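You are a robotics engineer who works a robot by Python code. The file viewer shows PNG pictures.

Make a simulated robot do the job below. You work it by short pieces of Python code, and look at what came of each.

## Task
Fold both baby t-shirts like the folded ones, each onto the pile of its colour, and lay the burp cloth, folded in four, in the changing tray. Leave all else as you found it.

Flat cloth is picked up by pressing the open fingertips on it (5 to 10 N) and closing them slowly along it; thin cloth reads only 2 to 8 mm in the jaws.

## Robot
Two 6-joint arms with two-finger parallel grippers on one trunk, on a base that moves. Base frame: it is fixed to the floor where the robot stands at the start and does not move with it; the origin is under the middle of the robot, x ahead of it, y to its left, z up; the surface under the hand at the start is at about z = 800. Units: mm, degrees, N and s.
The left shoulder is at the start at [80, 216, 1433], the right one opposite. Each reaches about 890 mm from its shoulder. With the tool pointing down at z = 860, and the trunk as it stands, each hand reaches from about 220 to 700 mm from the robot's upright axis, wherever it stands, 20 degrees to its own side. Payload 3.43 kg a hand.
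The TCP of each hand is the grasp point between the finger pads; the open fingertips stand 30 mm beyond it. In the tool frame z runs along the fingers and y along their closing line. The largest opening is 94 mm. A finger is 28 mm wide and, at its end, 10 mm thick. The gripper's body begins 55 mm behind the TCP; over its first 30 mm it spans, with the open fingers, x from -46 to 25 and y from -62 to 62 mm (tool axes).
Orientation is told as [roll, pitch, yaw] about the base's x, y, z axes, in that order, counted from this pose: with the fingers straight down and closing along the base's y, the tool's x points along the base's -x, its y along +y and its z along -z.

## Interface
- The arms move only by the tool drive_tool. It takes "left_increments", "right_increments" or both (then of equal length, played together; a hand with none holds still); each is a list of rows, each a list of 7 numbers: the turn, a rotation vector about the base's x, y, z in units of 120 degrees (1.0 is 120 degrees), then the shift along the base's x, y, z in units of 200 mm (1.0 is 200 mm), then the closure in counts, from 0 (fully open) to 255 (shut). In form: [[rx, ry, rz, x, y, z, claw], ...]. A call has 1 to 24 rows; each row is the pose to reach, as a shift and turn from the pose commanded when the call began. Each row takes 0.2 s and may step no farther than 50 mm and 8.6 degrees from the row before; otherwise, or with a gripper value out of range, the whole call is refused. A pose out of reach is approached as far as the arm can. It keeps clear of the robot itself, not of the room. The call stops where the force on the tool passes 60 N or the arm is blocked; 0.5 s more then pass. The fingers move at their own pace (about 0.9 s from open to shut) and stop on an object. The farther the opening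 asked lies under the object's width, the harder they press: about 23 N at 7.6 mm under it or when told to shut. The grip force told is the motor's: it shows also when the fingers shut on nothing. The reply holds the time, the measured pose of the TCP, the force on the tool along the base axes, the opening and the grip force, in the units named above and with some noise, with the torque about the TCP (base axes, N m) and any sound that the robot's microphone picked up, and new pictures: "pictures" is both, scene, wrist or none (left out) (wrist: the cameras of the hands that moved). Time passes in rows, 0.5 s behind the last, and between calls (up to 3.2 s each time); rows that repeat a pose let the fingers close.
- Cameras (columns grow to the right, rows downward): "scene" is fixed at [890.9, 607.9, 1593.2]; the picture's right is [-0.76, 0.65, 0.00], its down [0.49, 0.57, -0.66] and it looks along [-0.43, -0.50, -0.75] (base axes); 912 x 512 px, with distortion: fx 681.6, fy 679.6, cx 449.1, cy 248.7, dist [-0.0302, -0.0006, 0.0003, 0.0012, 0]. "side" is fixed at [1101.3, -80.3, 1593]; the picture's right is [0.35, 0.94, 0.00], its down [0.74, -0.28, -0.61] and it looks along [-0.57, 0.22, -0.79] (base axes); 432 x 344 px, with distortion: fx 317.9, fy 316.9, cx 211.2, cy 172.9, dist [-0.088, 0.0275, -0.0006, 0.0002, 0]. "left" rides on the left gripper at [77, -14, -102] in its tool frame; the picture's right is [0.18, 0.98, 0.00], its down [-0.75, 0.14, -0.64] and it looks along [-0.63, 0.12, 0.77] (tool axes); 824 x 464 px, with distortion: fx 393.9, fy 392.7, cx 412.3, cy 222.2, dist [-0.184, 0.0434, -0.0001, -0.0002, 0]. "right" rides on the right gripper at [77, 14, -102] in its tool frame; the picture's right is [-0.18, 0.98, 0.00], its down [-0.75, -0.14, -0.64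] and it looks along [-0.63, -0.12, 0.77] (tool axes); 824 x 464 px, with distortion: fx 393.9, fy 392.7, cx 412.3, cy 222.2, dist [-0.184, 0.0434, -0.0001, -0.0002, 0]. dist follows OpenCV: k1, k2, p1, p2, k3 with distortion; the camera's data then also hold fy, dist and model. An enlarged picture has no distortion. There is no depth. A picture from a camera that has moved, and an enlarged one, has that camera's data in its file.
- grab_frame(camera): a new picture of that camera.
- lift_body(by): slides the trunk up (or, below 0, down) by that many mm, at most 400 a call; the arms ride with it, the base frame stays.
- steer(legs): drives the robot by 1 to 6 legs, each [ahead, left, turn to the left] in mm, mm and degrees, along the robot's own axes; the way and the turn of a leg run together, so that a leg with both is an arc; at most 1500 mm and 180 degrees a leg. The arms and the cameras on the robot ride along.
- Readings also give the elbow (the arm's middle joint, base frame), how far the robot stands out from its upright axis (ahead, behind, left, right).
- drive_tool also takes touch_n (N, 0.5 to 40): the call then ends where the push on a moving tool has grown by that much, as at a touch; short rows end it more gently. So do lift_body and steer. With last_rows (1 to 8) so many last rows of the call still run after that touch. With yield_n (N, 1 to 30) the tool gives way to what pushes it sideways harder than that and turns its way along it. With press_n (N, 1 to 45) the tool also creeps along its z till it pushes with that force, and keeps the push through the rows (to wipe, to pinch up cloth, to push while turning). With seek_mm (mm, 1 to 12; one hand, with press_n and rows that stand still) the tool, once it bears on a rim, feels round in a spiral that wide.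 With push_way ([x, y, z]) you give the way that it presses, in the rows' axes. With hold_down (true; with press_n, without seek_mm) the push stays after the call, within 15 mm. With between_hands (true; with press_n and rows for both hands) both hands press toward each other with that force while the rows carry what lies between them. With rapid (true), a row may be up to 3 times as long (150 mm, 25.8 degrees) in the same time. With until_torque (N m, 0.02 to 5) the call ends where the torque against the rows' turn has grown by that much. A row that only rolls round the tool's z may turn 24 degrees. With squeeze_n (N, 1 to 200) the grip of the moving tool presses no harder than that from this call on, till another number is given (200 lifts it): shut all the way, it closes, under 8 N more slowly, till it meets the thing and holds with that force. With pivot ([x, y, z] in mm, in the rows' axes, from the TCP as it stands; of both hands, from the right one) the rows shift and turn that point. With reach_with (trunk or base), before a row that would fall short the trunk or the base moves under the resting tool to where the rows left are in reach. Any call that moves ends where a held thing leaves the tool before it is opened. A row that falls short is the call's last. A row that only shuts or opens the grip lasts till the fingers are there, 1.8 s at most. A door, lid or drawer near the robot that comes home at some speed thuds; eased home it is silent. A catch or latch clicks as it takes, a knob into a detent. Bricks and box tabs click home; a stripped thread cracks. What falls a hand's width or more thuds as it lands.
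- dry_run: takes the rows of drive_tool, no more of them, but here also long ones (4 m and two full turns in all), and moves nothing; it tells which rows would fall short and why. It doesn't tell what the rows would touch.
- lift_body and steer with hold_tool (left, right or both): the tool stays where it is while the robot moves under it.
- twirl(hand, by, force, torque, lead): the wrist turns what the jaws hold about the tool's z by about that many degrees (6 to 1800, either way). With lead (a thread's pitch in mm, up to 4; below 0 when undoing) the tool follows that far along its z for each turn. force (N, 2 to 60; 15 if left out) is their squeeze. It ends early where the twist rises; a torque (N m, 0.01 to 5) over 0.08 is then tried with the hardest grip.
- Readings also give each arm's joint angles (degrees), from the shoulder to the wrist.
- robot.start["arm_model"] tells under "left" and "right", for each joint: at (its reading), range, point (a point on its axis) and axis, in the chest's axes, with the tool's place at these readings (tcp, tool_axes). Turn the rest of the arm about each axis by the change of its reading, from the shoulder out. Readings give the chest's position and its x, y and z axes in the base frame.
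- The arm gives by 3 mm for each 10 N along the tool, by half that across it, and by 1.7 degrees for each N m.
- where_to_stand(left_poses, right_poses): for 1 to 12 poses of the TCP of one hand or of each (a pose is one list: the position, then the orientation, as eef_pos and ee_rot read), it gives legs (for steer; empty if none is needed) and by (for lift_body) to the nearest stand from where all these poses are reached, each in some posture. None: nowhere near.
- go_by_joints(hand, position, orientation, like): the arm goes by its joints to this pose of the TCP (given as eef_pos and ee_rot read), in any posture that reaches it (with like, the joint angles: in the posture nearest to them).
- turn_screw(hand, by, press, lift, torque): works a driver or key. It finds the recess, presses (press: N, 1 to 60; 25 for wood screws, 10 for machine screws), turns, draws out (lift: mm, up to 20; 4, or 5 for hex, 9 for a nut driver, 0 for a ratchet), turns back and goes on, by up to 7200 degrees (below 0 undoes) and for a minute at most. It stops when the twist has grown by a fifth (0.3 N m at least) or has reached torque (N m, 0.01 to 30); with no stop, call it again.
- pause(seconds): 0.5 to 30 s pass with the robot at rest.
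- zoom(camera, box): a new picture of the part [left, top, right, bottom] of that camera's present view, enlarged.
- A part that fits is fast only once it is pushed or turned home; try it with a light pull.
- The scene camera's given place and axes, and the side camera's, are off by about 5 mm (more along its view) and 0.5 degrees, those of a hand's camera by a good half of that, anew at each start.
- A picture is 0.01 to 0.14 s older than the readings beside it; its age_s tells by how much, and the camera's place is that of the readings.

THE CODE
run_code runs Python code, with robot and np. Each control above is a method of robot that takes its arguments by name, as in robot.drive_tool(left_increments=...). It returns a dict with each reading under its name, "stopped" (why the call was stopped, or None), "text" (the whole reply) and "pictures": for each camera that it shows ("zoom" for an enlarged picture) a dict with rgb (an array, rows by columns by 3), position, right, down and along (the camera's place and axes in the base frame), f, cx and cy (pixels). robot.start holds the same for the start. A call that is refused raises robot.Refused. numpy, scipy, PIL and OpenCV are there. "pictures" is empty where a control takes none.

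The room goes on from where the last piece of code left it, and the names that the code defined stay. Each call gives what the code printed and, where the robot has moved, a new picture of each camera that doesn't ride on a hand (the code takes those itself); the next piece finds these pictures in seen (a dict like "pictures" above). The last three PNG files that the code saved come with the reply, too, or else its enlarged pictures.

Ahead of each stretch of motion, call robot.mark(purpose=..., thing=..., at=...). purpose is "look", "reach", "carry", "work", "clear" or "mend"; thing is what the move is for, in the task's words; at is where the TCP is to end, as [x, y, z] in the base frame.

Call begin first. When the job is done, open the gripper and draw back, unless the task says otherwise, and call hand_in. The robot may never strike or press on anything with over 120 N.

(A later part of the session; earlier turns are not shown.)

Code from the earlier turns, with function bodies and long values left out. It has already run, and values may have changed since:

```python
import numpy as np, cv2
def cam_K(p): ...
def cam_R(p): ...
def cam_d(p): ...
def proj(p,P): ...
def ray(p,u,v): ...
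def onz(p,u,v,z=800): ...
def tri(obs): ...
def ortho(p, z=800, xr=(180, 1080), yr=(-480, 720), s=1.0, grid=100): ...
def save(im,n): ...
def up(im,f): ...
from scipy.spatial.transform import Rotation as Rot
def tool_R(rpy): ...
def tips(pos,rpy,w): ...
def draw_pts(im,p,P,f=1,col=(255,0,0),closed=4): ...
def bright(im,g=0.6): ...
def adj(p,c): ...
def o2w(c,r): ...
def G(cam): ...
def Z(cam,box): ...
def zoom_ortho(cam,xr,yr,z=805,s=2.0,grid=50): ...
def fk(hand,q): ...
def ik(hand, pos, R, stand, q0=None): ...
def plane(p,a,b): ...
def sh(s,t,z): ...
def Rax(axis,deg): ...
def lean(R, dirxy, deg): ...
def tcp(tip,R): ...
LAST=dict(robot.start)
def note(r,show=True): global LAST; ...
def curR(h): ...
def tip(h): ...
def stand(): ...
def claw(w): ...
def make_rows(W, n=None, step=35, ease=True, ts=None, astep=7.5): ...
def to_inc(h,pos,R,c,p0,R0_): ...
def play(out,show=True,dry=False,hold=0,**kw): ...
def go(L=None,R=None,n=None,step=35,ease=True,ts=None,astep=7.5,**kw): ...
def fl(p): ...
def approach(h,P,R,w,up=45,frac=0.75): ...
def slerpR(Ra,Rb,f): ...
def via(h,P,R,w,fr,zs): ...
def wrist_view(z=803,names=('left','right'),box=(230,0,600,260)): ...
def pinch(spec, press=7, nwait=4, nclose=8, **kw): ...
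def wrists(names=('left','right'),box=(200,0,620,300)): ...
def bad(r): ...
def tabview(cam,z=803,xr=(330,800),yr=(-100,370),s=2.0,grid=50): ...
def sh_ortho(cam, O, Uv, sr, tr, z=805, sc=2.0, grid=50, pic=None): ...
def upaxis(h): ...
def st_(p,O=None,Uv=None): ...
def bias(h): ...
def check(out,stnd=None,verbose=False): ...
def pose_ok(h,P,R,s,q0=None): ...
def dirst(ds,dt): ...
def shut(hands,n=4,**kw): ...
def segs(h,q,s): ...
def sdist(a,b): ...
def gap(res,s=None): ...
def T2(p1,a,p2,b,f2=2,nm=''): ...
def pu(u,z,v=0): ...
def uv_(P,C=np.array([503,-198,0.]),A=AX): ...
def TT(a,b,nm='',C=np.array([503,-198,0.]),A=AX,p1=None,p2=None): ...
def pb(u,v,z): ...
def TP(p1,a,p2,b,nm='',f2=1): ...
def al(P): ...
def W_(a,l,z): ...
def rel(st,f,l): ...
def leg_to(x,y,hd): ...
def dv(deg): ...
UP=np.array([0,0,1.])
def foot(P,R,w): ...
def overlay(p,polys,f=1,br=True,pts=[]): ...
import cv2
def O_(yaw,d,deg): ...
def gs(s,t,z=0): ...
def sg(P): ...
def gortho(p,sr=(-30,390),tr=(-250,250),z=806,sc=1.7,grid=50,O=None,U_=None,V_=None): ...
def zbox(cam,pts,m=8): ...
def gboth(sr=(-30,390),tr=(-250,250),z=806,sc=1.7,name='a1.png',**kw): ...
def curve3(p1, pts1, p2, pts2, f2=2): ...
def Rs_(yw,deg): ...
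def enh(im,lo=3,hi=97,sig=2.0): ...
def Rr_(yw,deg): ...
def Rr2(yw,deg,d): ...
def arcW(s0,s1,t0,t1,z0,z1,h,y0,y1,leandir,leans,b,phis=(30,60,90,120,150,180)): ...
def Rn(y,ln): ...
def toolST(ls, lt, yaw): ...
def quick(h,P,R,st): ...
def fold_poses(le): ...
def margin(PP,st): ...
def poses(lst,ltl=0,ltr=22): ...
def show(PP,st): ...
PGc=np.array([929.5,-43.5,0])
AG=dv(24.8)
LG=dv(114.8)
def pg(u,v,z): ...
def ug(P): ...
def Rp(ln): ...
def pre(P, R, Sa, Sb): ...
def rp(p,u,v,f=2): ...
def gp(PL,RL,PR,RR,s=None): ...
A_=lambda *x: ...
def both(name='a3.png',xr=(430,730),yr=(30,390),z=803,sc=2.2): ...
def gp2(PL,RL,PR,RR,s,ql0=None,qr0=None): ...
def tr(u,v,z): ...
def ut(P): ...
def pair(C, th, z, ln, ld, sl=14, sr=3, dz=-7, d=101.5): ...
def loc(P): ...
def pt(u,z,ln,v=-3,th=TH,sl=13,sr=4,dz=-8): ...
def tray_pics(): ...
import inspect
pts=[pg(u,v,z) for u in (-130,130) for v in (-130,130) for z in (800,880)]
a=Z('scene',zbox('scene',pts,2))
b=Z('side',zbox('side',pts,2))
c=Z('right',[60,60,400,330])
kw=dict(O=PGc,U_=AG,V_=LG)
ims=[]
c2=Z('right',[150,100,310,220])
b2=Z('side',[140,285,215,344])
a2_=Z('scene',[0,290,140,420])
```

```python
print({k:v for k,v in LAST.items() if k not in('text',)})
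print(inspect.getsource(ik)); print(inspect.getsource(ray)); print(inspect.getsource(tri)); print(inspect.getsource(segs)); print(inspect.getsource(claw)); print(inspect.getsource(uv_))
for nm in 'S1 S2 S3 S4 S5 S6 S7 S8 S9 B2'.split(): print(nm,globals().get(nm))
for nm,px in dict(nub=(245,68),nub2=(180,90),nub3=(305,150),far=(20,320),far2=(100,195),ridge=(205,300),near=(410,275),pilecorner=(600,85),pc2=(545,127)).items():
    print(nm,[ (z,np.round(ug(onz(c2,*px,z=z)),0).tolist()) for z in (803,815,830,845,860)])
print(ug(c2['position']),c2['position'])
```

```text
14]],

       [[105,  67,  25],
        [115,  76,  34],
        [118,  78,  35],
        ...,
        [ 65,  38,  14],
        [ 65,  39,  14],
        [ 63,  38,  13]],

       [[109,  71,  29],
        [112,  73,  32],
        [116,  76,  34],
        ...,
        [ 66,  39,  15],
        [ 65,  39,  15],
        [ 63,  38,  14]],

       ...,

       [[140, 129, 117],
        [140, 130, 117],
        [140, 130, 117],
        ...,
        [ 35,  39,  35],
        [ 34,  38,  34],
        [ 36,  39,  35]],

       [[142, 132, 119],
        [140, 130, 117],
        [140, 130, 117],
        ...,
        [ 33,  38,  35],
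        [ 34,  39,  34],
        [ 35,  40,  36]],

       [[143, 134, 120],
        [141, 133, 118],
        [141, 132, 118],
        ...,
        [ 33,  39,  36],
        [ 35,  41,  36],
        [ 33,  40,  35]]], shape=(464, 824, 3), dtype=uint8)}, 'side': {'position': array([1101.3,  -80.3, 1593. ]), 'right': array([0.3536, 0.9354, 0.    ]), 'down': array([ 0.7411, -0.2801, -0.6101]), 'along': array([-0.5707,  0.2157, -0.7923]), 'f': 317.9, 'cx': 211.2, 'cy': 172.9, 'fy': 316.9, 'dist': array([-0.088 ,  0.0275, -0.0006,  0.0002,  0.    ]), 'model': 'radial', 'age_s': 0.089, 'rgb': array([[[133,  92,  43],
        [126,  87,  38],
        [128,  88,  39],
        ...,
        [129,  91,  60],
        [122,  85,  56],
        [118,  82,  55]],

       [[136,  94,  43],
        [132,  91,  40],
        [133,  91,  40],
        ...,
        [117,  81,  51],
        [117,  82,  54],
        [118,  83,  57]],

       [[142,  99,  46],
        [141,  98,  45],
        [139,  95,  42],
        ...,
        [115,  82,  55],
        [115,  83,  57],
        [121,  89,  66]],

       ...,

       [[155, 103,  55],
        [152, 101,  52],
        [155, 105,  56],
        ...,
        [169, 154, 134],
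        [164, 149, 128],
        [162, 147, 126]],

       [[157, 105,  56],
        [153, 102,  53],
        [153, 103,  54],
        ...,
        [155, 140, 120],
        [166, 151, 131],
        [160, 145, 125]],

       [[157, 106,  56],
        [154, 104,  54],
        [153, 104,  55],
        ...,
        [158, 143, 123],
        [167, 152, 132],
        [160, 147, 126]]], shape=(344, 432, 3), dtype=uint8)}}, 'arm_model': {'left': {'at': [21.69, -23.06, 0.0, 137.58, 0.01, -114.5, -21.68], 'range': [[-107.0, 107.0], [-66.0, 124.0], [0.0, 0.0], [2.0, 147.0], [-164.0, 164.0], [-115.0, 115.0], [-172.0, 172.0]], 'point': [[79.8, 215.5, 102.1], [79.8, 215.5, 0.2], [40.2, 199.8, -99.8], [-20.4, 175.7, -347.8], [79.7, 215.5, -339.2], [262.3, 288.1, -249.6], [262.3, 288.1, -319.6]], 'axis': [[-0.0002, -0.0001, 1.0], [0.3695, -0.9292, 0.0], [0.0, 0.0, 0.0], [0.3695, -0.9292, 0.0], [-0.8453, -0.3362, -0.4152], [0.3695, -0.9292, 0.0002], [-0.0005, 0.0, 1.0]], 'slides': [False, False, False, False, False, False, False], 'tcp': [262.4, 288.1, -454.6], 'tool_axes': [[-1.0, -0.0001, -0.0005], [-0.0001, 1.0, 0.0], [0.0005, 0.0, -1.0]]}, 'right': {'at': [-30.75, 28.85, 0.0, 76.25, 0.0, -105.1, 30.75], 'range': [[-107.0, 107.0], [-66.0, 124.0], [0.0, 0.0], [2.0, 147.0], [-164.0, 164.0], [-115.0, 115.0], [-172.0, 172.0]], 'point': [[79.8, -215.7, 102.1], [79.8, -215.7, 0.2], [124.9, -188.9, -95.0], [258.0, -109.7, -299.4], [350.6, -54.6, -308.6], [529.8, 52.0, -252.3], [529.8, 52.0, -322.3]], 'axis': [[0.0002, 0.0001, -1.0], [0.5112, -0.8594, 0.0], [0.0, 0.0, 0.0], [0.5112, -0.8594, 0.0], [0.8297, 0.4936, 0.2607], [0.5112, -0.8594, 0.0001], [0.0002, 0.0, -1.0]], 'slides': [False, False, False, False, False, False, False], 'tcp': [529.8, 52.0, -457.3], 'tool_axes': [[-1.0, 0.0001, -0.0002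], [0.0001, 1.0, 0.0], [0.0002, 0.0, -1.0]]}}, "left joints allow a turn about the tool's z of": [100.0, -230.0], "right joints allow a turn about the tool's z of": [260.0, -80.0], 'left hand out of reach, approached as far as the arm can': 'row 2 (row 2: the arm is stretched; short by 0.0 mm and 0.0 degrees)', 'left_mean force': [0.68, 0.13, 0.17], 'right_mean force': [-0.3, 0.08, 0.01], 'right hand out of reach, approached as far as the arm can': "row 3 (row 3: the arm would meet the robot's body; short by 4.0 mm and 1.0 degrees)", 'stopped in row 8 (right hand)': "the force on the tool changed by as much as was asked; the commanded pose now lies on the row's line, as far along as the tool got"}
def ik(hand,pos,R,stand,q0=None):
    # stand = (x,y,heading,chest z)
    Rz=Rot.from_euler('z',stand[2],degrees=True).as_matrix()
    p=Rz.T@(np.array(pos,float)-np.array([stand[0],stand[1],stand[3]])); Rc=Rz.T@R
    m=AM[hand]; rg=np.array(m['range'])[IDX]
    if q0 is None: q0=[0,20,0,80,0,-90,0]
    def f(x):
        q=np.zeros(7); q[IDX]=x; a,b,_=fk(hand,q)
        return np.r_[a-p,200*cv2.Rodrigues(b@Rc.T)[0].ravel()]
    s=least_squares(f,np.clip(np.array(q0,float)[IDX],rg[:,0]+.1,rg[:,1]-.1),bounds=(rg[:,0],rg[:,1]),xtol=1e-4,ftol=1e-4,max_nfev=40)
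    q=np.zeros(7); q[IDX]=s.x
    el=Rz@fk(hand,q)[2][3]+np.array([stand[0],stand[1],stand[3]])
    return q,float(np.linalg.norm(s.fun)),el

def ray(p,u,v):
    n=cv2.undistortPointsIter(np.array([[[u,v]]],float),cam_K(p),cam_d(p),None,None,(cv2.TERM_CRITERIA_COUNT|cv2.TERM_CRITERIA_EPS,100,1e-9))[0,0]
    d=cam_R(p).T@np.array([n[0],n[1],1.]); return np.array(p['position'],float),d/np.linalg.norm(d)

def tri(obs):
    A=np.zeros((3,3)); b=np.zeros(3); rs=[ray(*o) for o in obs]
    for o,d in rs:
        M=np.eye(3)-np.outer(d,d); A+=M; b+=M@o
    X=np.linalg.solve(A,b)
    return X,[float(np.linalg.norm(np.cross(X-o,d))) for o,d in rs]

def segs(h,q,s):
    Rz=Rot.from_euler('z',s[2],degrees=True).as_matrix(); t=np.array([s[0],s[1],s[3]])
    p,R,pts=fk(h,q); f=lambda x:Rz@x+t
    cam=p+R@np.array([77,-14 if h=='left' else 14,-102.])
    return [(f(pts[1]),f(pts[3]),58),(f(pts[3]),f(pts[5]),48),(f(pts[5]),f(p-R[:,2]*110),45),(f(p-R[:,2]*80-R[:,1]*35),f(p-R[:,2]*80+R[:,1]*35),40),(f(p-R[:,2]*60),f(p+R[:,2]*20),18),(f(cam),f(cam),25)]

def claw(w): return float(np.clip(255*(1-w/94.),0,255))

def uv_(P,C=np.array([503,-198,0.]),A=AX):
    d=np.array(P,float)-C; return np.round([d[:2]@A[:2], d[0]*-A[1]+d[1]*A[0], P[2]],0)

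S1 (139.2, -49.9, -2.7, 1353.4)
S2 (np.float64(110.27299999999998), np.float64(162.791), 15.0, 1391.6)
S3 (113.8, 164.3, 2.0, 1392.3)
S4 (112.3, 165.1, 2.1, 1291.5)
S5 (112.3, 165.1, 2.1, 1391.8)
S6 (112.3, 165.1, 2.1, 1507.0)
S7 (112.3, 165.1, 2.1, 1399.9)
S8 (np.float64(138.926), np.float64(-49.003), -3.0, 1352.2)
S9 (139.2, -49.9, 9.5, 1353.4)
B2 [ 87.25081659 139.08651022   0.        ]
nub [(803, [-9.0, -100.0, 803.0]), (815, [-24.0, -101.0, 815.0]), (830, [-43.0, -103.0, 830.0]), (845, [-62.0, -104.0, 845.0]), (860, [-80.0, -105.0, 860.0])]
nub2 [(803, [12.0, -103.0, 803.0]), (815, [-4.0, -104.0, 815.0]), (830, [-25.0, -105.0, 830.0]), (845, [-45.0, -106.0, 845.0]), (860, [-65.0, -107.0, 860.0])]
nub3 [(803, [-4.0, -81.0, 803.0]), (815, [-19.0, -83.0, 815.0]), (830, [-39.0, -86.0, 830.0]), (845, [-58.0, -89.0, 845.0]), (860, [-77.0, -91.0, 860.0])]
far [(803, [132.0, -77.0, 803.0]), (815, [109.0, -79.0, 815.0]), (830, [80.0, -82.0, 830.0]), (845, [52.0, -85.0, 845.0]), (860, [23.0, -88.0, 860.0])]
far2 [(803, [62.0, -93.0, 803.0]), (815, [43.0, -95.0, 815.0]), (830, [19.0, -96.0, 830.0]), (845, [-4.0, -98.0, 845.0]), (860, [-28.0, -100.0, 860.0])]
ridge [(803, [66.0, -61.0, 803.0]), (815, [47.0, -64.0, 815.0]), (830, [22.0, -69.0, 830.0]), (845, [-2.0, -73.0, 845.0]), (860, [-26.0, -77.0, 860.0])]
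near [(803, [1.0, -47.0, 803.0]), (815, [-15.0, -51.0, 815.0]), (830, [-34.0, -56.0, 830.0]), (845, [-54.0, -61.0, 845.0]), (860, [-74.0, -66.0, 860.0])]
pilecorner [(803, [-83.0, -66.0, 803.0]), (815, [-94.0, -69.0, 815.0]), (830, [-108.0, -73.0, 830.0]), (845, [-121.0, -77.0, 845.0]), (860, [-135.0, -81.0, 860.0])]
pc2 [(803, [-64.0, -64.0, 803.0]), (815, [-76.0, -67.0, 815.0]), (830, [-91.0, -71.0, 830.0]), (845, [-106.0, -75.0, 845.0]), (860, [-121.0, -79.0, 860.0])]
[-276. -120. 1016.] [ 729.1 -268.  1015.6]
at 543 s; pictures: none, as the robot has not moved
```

```python
for k in LAST:
    if k.startswith(('stands','robot x','chest','trunk','left_joint','right_joint','left_elbow','right_elbow')): print(k,LAST[k])
# table near edge from the scene camera
s=G('scene')
for px in [(425,169),(500,210),(600,262),(786,358)]: print(px,onz(s,*px,z=800).round(0))
d=G('side')
for px in [(72,228),(95,285),(117,343),(300,330),(428,217)]: print('side',px,onz(d,*px,z=800).round(0))
aG=np.degrees(np.arctan2(AG[1],AG[0])); print(aG)
for st in [stand(),(136.5,-49.8,9.6,1290),(136.5,-49.8,9.6,1230),(136.5,-49.8,9.6,1180)]:
    for ld,dg in [(0,0),(15,15),(15,30),(60,30),(60,45),(80,45),(80,60)]:
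        out=[]
        for P in (pg(5,-95,805),pg(10,-50,860),pg(20,-100,900)):
            R=O_(115,ld,dg); out.append(np.round(quick('right',P,R,st),0).astype(int).tolist())
        print(st[3],ld,dg,out)
```

```text
left_joint angles [-27.1, 30.6, 0.0, 76.9, 6.3, -90.4, -65.1]
left_elbow [387.7, 108.1, 1059.7]
right_joint angles [3.1, 19.8, 0.0, 95.3, 4.2, -102.3, -89.8]
right_elbow [407.0, -233.6, 1021.1]
trunk travel left (down, up) [-684.0, 156.0]
robot x, y, heading [136.5, -49.8, 9.6]
stands out [632.0, 377.0, 361.0, 347.0]
chest position [138.2, -50.4, 1352.3]
chest axes [[0.9866, 0.1632, -0.0002], [-0.1632, 0.9866, 0.0], [0.0001, 0.0, 1.0]]
(425, 169) [338. -90. 800.]
(500, 210) [308.  68. 800.]
(600, 262) [269. 250. 800.]
(786, 358) [206. 533. 800.]
side (72, 228) [ 575. -300.  800.]
side (95, 285) [ 760. -263.  800.]
side (117, 343) [ 912. -236.  800.]
side (300, 330) [1033.  167.  800.]
side (428, 217) [906. 678. 800.]
24.8
1352.3 0 0 [[0, 796, 999, 0], [3, 771, 999, 0], [0, 779, 999, 0]]
1352.3 15 15 [[-1, 745, 999, 0], [3, 717, 999, 0], [-1, 724, 999, 0]]
1352.3 15 30 [[-1, 705, 999, 0], [3, 675, 45, 56], [-1, 679, 46, 62]]
1352.3 60 30 [[-8, 748, 999, 0], [-4, 713, 999, 0], [-8, 724, 999, 0]]
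1352.3 60 45 [[-12, 745, 999, 0], [-8, 705, 999, 0], [-11, 715, 999, 0]]
1352.3 80 45 [[-13, 793, 999, 0], [-10, 754, 999, 0], [-13, 766, 999, 0]]
1352.3 80 60 [[-16, 814, 999, 0], [-13, 771, 999, 0], [-16, 782, 999, 0]]
1290 0 0 [[0, 774, 999, 0], [3, 753, 999, 0], [0, 764, 999, 0]]
1290 15 15 [[-1, 720, 999, 0], [3, 697, 999, 0], [-1, 707, 999, 0]]
1290 15 30 [[-1, 677, 44, 58], [3, 650, 59, 53], [-1, 659, 61, 59]]
1290 60 30 [[-8, 721, 999, 0], [-4, 691, 999, 0], [-8, 705, 999, 0]]
1290 60 45 [[-12, 715, 999, 0], [-8, 679, 57, 60], [-11, 693, 999, 0]]
1290 80 45 [[-13, 765, 999, 0], [-10, 729, 999, 0], [-13, 745, 999, 0]]
1290 80 60 [[-16, 783, 999, 0], [-13, 743, 999, 0], [-16, 758, 999, 0]]
1230 0 0 [[0, 757, 999, 0], [3, 739, 999, 0], [0, 754, 999, 0]]
1230 15 15 [[-1, 701, 999, 0], [3, 681, 68, 73], [-1, 696, 999, 0]]
1230 15 30 [[-1, 654, 59, 54], [3, 632, 69, 54], [-1, 644, 70, 60]]
1230 60 30 [[-8, 700, 999, 0], [-4, 673, 70, 66], [-8, 691, 999, 0]]
1230 60 45 [[-12, 690, 999, 0], [-8, 658, 67, 57], [-11, 676, 67, 68]]
1230 80 45 [[-13, 742, 999, 0], [-10, 709, 999, 0], [-13, 729, 999, 0]]
1230 80 60 [[-16, 757, 999, 0], [-13, 720, 999, 0], [-16, 738, 999, 0]]
1180 0 0 [[0, 746, 999, 0], [3, 732, 999, 0], [0, 750, 999, 0]]
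1180 15 15 [[-1, 688, 999, 0], [3, 673, 78, 72], [-1, 690, 999, 0]]
1180 15 30 [[-1, 639, 67, 55], [3, 621, 76, 56], [-1, 636, 76, 63]]
1180 60 30 [[-8, 686, 999, 0], [-4, 663, 78, 66], [-8, 684, 999, 0]]
1180 60 45 [[-12, 673, 65, 62], [-8, 644, 74, 58], [-11, 665, 74, 68]]
1180 80 45 [[-13, 726, 999, 0], [-10, 696, 999, 0], [-13, 720, 999, 0]]
1180 80 60 [[-16, 738, 999, 0], [-13, 704, 999, 0], [-16, 725, 999, 0]]
at 543 s; pictures: none, as the robot has not moved
```

```python
def pose(tp,R):
    # position + orientation as the readings give them
    M=R@tool_R([0,0,0]).T
    return [float(x) for x in np.r_[tcp(tp,R),Rot.from_matrix(M).as_euler('xyz',degrees=True)]]
print(pose(tip('right'),curR('right')),LAST['right_eef_pos'],LAST['right_ee_rot'])
def wts(**k):
    r=robot.where_to_stand(**k); print(r['text'][:400]); return r
wts(right_poses=[pose(pg(5,-95,805),O_(115,0,0))])
wts(right_poses=[pose(pg(5,-95,805),O_(115,15,25)),pose(pg(10,-40,870),O_(115,15,25))])
wts(right_poses=[pose(pg(5,-95,805),O_(115,70,35)),pose(pg(10,-40,870),O_(115,70,45))],left_poses=[pose(pg(45,-60,865),O_(-65,-20,20))])
wts(left_poses=[pose(pg(45,-60,865),O_(-65,-20,20))])
# the column, seen by both fixed cameras
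for nm,p_,pxs in (('scene',s,[(508,208),(578,240),(520,120),(612,60)]),('side',d,[(116,152),(147,139),(83,40),(117,30)])):
    for px in pxs:
        o_,d_=ray(p_,*px); print(nm,px,[ (o_+d_*(x-o_[0])/d_[0]).round(0).tolist() for x in (200,140,80,20)])
```

```text
[753.9, -180.7, 925.7, -12.899999999999993, -3.8999999999999866, 97.89999999999999] [753.9, -180.7, 925.7] [-12.9, -3.9, 97.9]
legs: [[0.0, 0.0, 60.0]]
by: -200.0
legs: [[0.0, 0.0, 30.0]]
by: -200.0
legs: None
by: None
legs: [[0.0, 0.0, -60.0]]
by: -200.0
scene (508, 208) [[200.0, -12.0, 673.0], [140.0, -66.0, 594.0], [80.0, -121.0, 514.0], [20.0, -175.0, 434.0]]
scene (578, 240) [[200.0, 157.0, 724.0], [140.0, 118.0, 648.0], [80.0, 78.0, 573.0], [20.0, 39.0, 497.0]]
scene (520, 120) [[200.0, -5.0, 888.0], [140.0, -59.0, 826.0], [80.0, -112.0, 765.0], [20.0, -165.0, 704.0]]
scene (612, 60) [[200.0, 149.0, 1080.0], [140.0, 109.0, 1035.0], [80.0, 69.0, 990.0], [20.0, 29.0, 946.0]]
side (116, 152) [[200.0, -139.0, 663.0], [140.0, -142.0, 601.0], [80.0, -146.0, 539.0], [20.0, -150.0, 477.0]]
side (147, 139) [[200.0, -9.0, 689.0], [140.0, -5.0, 628.0], [80.0, 0.0, 568.0], [20.0, 5.0, 508.0]]
side (83, 40) [[200.0, -125.0, 1133.0], [140.0, -128.0, 1103.0], [80.0, -131.0, 1072.0], [20.0, -134.0, 1042.0]]
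side (117, 30) [[200.0, -27.0, 1143.0], [140.0, -23.0, 1113.0], [80.0, -20.0, 1083.0], [20.0, -16.0, 1053.0]]
at 543 s; pictures: scene, side
```

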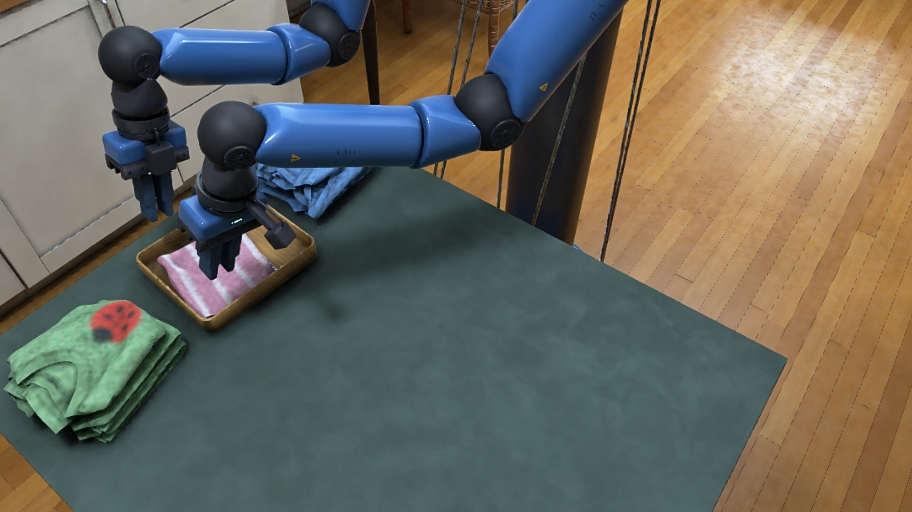

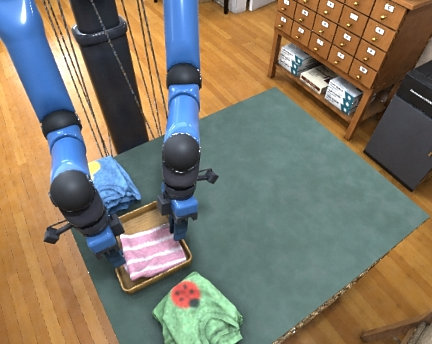

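```python
q=np.array(LAST['right_joint angles'])
for hd in (9.6,20,30,40,50):
    q,e,el=ik('right',LAST['right_eef_pos'],curR('right'),(136.5,-49.8,hd,1352.3),q); print(hd,q.round(0),round(e,1),el.round(0))
for hd in (45,50,55):
  st=(136.5,-49.8,hd,1352.3); print('heading',hd)
  for nm,P,R in [('look',pg(0,-135,885),O_(115,45,25)),('nub',pg(3,-97,802),O_(115,10,15)),('nub25',pg(3,-97,802),O_(115,30,25)),('edge',pg(20,-65,855),O_(115,10,12)),('up',pg(20,-30,940),O_(115,10,15)),('side',pg(10,-90,852),O_(115,70,45)),('in',pg(20,-30,855),O_(115,70,50))]:
    q_,e,el=ik('right',tcp(P,R),R,st,q); print('  ',nm,q_.round(0),round(e,1),np.round(quick('right',P,R,st)))
```

```text
9.6 [   4.   20.    0.   95.    4. -102.  -90.] 0.0 [ 409. -232. 1024.]
20 [  17.   15.    0.  103.    5. -105.  -92.] 0.0 [ 412. -218. 1011.]
30 [  31.   10.    0.  109.    6. -107.  -96.] 0.0 [ 415. -198. 1003.]
40 [  46.    7.    0.  113.    7. -108. -100.] 0.0 [ 419. -172.  998.]
50 [  62.    6.    0.  115.    8. -109. -105.] 0.0 [ 424. -142.  995.]
heading 45
   look [  54.   39.    0.   58.   20.  -82. -124.] 0.0 [-54. 631.  76.  45.]
   nub [  44.   38.    0.   47.    3.  -71. -115.] 0.0 [-44. 653.  64.  44.]
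   nub25 [  49.   33.    0.   54.   15.  -67. -122.] 0.0 [-49. 639.  60.  38.]
   edge [  41.   41.    0.   53.    1.  -82. -111.] 0.0 [-41. 641.  75.  46.]
   up [  38.   37.    0.   74.    1.  -96. -107.] 0.0 [-37. 589.  89.  43.]
   side [  58.   47.    0.   29.   47.  -75. -140.] 0.0 [-58. 677.  71.  53.]
   in [  54.   38.    0.   44.   51.  -76. -134.] 0.0 [-54. 658.  72.  43.]
heading 50
   look [  61.   38.    0.   60.   21.  -84. -126.] 0.0 [-61. 627.  78.  44.]
   nub [  51.   36.    0.   51.    3.  -72. -117.] 0.0 [-51. 646.  66.  42.]
   nub25 [  56.   31.    0.   57.   15.  -68. -124.] 0.0 [-56. 633.  62.  37.]
   edge [  48.   39.    0.   57.    2.  -83. -113.] 0.0 [-48. 633.  77.  44.]
   up [  44.   36.    0.   77.    1.  -97. -109.] 0.0 [-44. 580.  91.  42.]
   side [  65.   46.    0.   32.   46.  -77. -141.] 0.0 [-65. 674.  73.  51.]
   in [  61.   36.    0.   46.   51.  -78. -135.] 0.0 [-61. 654.  74.  42.]
heading 55
   look [  68.   38.    0.   60.   21.  -85. -127.] 0.0 [-68. 625.  79.  44.]
   nub [  58.   35.    0.   53.    4.  -73. -119.] 0.0 [-58. 642.  67.  41.]
   nub25 [  63.   31.    0.   58.   16.  -69. -126.] 0.0 [-63. 630.  63.  36.]
   edge [  54.   37.    0.   59.    2.  -85. -114.] 0.0 [-54. 627.  78.  43.]
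   up [  51.   35.    0.   79.    2.  -98. -111.] 0.0 [-51. 573.  92.  40.]
   side [  72.   45.    0.   32.   46.  -79. -142.] 0.0 [-72. 674.  74.  51.]
   in [  68.   36.    0.   47.   50.  -80. -136.] 0.0 [-68. 653.  76.  42.]
at 543 s; pictures: none, as the robot has not moved
```

```python
PLOOK=pg(0,-135,885); RLOOK=O_(115,45,25)
robot.mark(purpose="reach",thing="green t-shirt's corner that hangs off the pile",at=[float(x) for x in tcp(PLOOK,RLOOK)])
r=note(robot.steer(legs=[[0,0,40]],hold_tool='right'))
print(stand())
if not r['stopped']:
    st=stand()
    tl=tip('left'); hd=st[2]
    PLpark=tl-dv(hd+10)*70+UP*15
    RLpark=lean(curR('left'),dv(hd+10)[:2],8)
    o=make_rows({'left':[(tl+(PLpark-tl)*0.5,slerpR(curR('left'),RLpark,.5),55),(PLpark,RLpark,94)],'right':[(pg(-110,-125,900),O_(108,25,20),24),(PLOOK,RLOOK,34)]},step=32)
    res=check(o); gap(res); play(o,dry=True)
```

```text
t 549.1 stopped: None
  left tip [584.1 360.2 897.2] rot [13.1, -12.5, -44.3] F [-1.0, 0.3, 0.7] w 15.6 g 0.1
  right tip [ 761.9 -168.6  896.2] rot [-12.9, -4.0, 99.2] F [0.3, -0.1, 1.0] w 14.0 g 0.1
(137.6, -50.1, 50.4, 1352.3)
left err 0.0 min [-35.  19.   0.  78.  -1. -93. -65.] max [-28.  30.   0.  97.   6. -91. -60.] elbow z 1022.0
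right err 0.0 min [  62.    7.    0.   60.    9. -109. -126.] max [  64.   38.    0.  113.   21.  -84. -108.] elbow z 998.0
arm gap [297 299 300 300 301 301 302 302 302]
dry 9 rows: every row is in reach
at 549 s; pictures: scene, side
```

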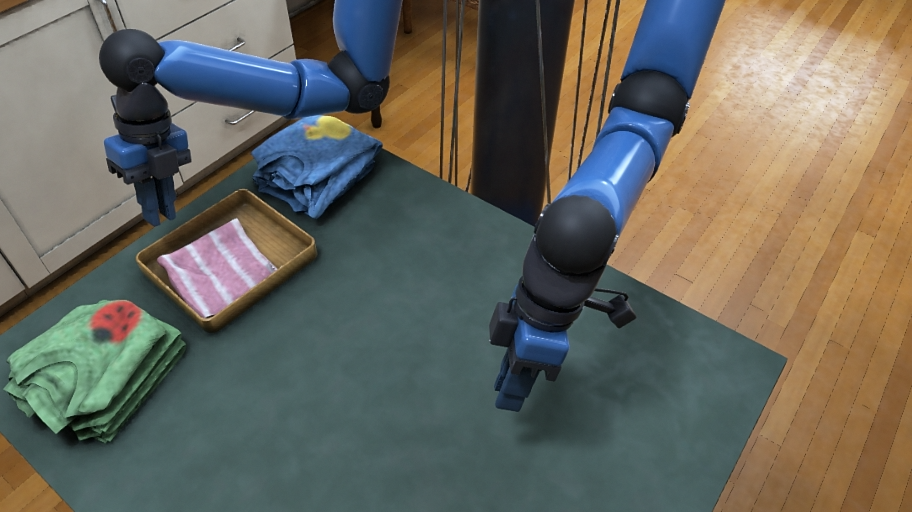

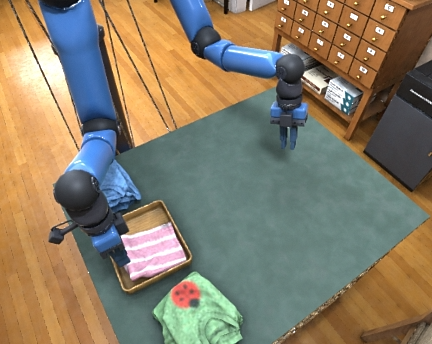

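```python
zb_=Z('scene',[225,100,405,230]); save(zb_['rgb'],'a1.png')
play(o)
cA=G('right'); save(up(cA['rgb'],2),'a2.png')
box=zbox('right',[pg(u,v,z) for u in (-95,115) for v in (-120,-20) for z in (800,875)],5); print(box)
cAz=Z('right',box); save(up(cAz['rgb'],2),'a3.png')
```

```text
t 551.9 stopped: None
  left tip [549.8 299.5 911.4] rot [20.9, -10.7, -45.8] F [0.6, 0.5, 0.2] w 93.9 g 0.1
  right tip [ 986.3 -164.7  886. ] rot [-23.3, -8.4, 116.6] F [0.4, 0.5, -0.3] w 33.8 g 0.1
  | left joints allow a turn about the tool's z of: [110.0, -230.0] | right joints allow a turn about the tool's z of: [290.0, -40.0]
[232, 73, 675, 326]
at 552 s; pictures: scene, side, a1.png, a2.png, a3.png
```

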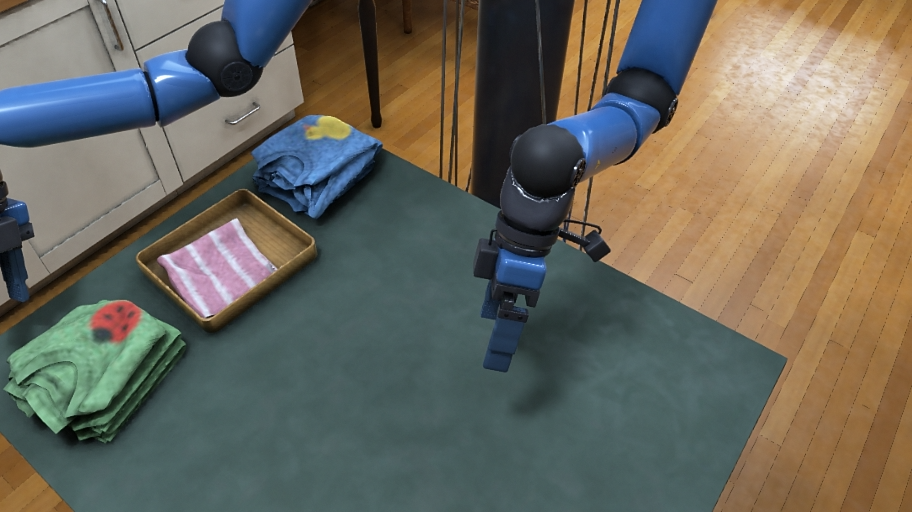

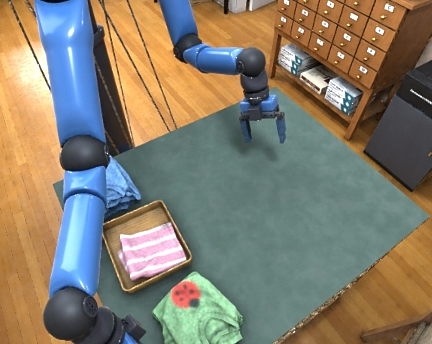

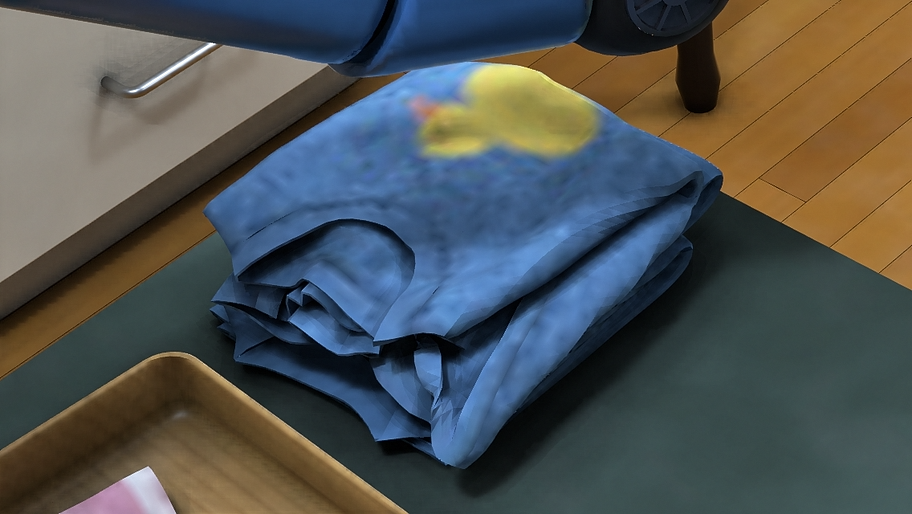

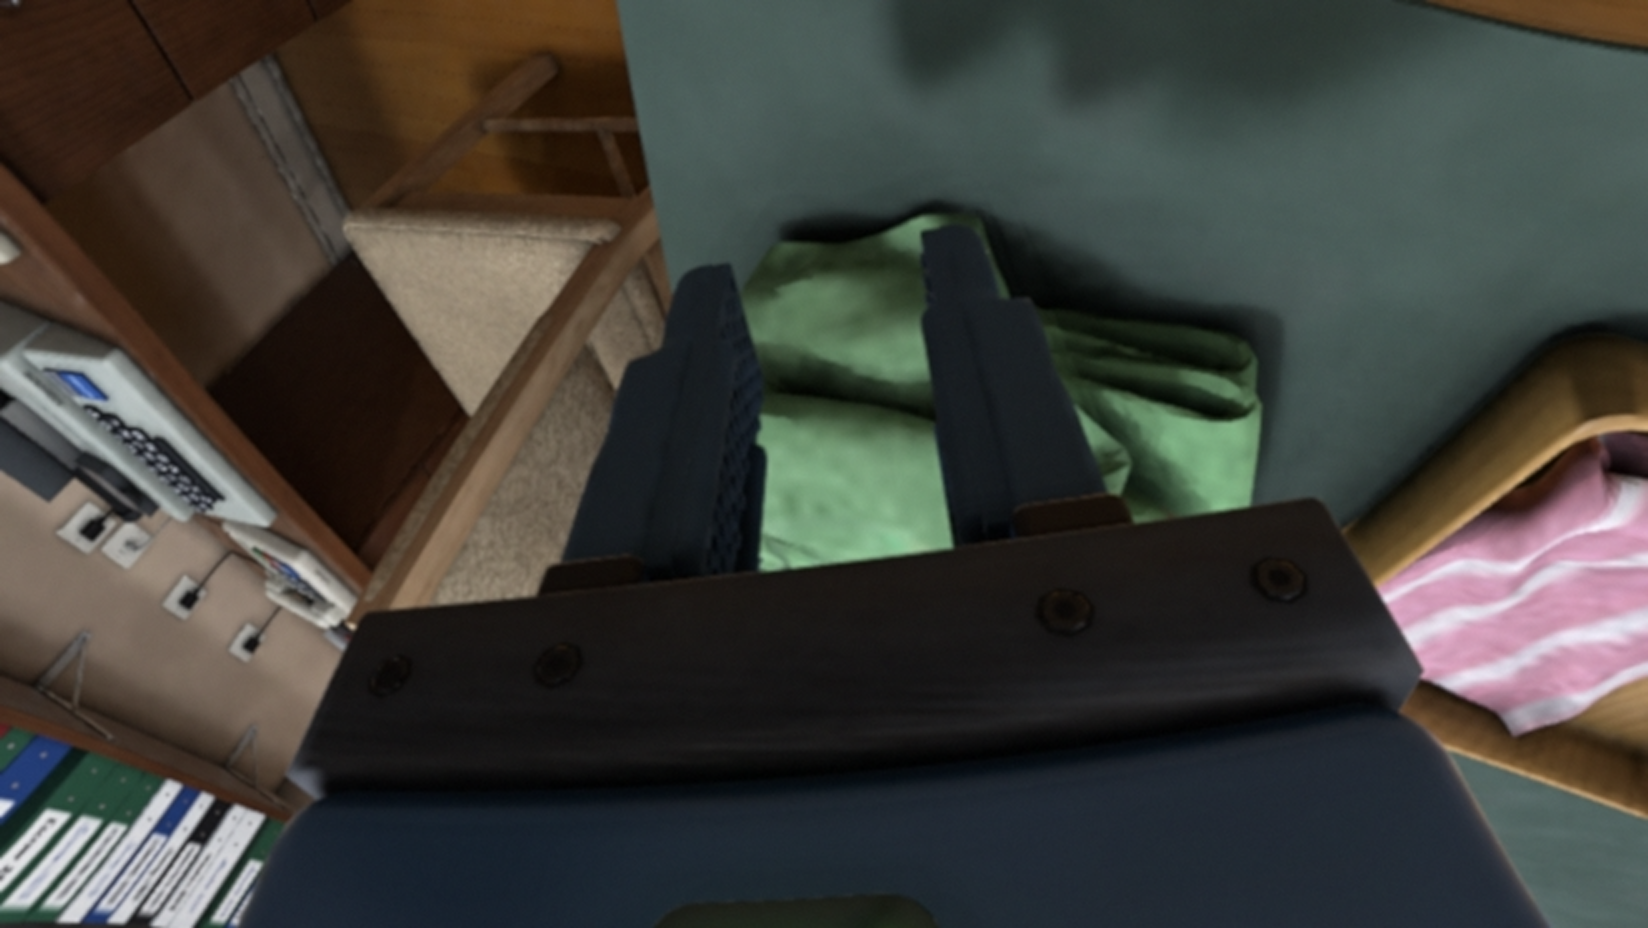

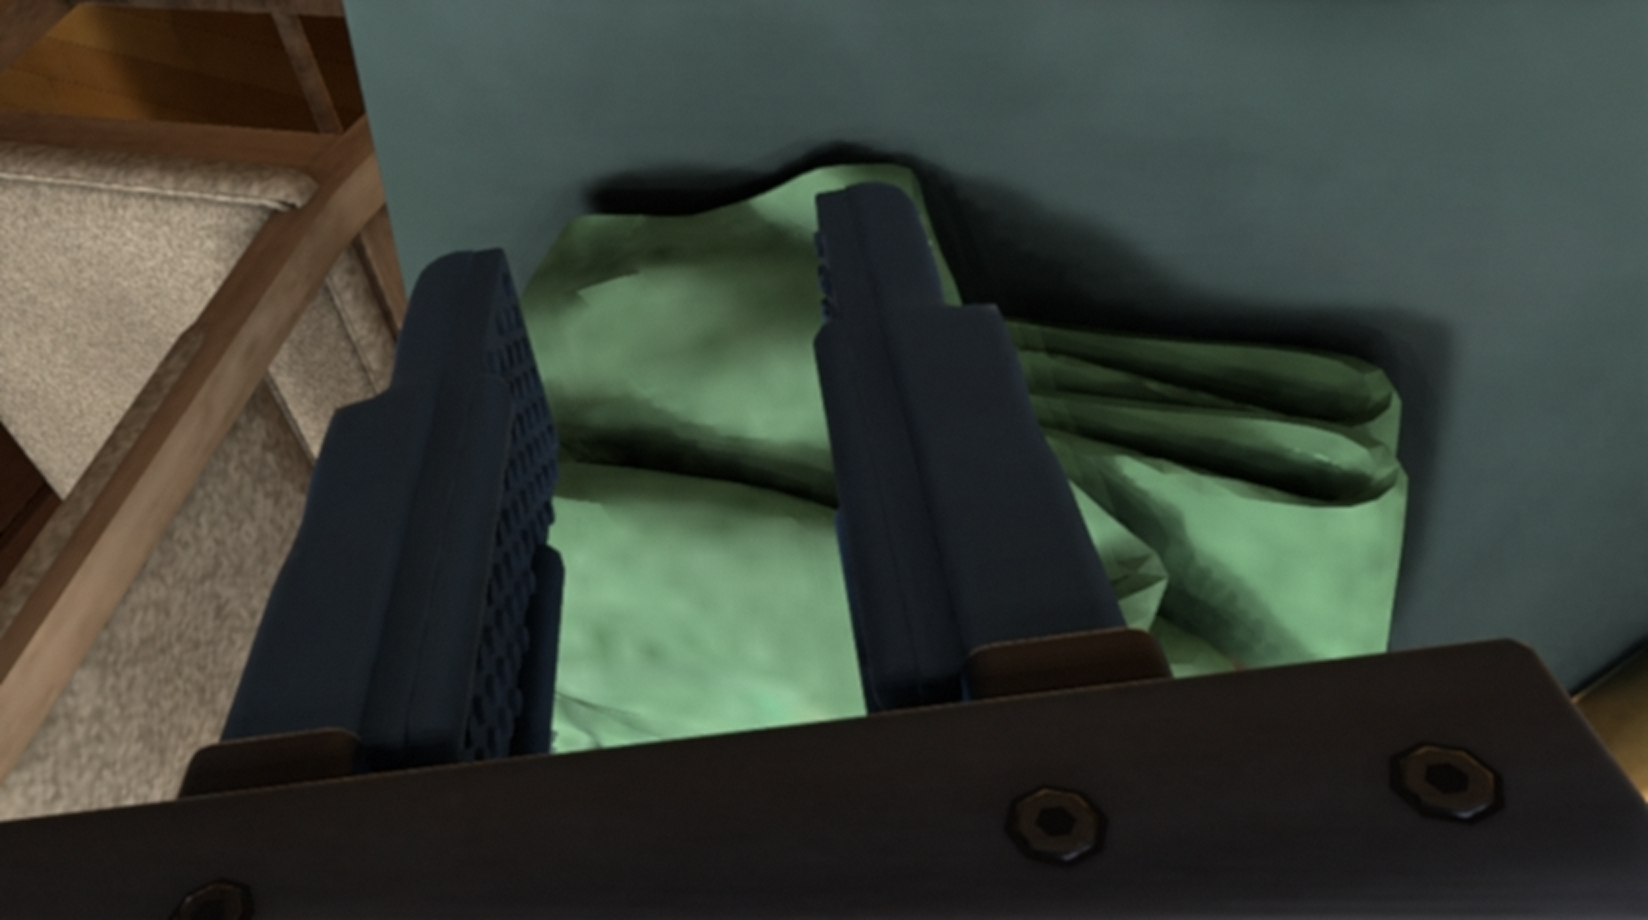

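```python
def TG(p1,a,p2,b,nm):
    X,e=tri([(p1,*a),(p2,*b)]); print(nm,ug(X),np.round(e,1)); return X
h2=lambda x,y:((x+.5)/2-.5,(y+.5)/2-.5)
TG(c2,(245,68),cAz,h2(910,168),'near cuff corner')
TG(c2,(180,90),cAz,h2(825,168),'nub2')
TG(c2,(100,195),cAz,h2(580,215),'far cuff corner')
TG(c2,(600,85),cAz,h2(1390,385),'pile low corner')
TG(c2,(545,127),cAz,h2(1398,470),'pile top corner')
TG(c2,(412,290),cAz,h2(1165,580),'fold end')
TG(c2,(175,165),cAz,h2(720,212),'cuff mid')
for nm,px in dict(e1=(565,463),e2=(700,473),e3=(835,508),s1=(560,425),s2=(835,470),far=(525,290)).items():
    print(nm,[np.round(ug(onz(cAz,*h2(*px),z=z)),0).tolist() for z in (820,835,850,860)])
# earlier pictures of the green shirt that are still in the session
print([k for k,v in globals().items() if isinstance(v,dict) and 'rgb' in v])
```

```text
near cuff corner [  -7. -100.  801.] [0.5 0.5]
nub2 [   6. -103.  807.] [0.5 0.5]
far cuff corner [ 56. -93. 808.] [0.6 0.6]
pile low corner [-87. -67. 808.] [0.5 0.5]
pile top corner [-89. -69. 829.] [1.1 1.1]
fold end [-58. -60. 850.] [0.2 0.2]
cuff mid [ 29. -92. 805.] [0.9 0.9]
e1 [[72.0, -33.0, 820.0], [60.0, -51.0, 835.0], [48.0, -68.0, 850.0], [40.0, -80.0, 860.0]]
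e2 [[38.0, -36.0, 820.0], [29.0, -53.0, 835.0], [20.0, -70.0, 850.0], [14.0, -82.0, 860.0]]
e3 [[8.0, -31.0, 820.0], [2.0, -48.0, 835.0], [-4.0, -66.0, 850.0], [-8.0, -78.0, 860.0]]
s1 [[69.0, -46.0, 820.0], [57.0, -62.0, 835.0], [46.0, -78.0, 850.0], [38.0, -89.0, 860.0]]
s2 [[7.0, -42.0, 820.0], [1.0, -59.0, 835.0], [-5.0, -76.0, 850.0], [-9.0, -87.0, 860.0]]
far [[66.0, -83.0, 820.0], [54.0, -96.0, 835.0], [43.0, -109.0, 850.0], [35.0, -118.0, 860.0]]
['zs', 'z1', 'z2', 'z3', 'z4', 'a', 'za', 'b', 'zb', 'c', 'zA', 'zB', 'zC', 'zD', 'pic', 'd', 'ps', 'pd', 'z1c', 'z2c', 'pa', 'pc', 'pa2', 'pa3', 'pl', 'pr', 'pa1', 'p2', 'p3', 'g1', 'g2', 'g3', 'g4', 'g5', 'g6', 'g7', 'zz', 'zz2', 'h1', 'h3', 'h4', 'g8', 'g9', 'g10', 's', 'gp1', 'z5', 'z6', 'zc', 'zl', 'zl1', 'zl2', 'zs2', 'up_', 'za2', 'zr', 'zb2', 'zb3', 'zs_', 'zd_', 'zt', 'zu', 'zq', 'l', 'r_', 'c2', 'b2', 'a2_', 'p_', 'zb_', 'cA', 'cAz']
at 552 s; pictures: none, as the robot has not moved
```

```python
def cell(k,W=560,H=380):
    im=globals()[k]['rgb']; f=min(W/im.shape[1],H/im.shape[0]); im=cv2.resize(im,None,fx=f,fy=f,interpolation=cv2.INTER_AREA)
    o_=np.zeros((H,W,3),np.uint8); o_[:im.shape[0],:im.shape[1]]=im[:H,:W]; cv2.putText(o_,k,(5,20),0,0.7,(255,255,0),2); return o_
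ks=['g1','g2','g3','g4','g5','g6','g7','g8','g9','g10','gp1','z5']
save(np.vstack([np.hstack([cell(k) for k in ks[i:i+3]]) for i in range(0,12,3)]),'a1.png')
ks=['z6','zc','zl','h1','h3','h4']
save(np.vstack([np.hstack([cell(k) for k in ks[i:i+3]]) for i in range(0,6,3)]),'a2.png')
P0s=robot.start['pictures']['scene']
save(up(P0s['rgb'],2),'a3.png')
```

```text
at 552 s; pictures: a1.png, a2.png, a3.png
```

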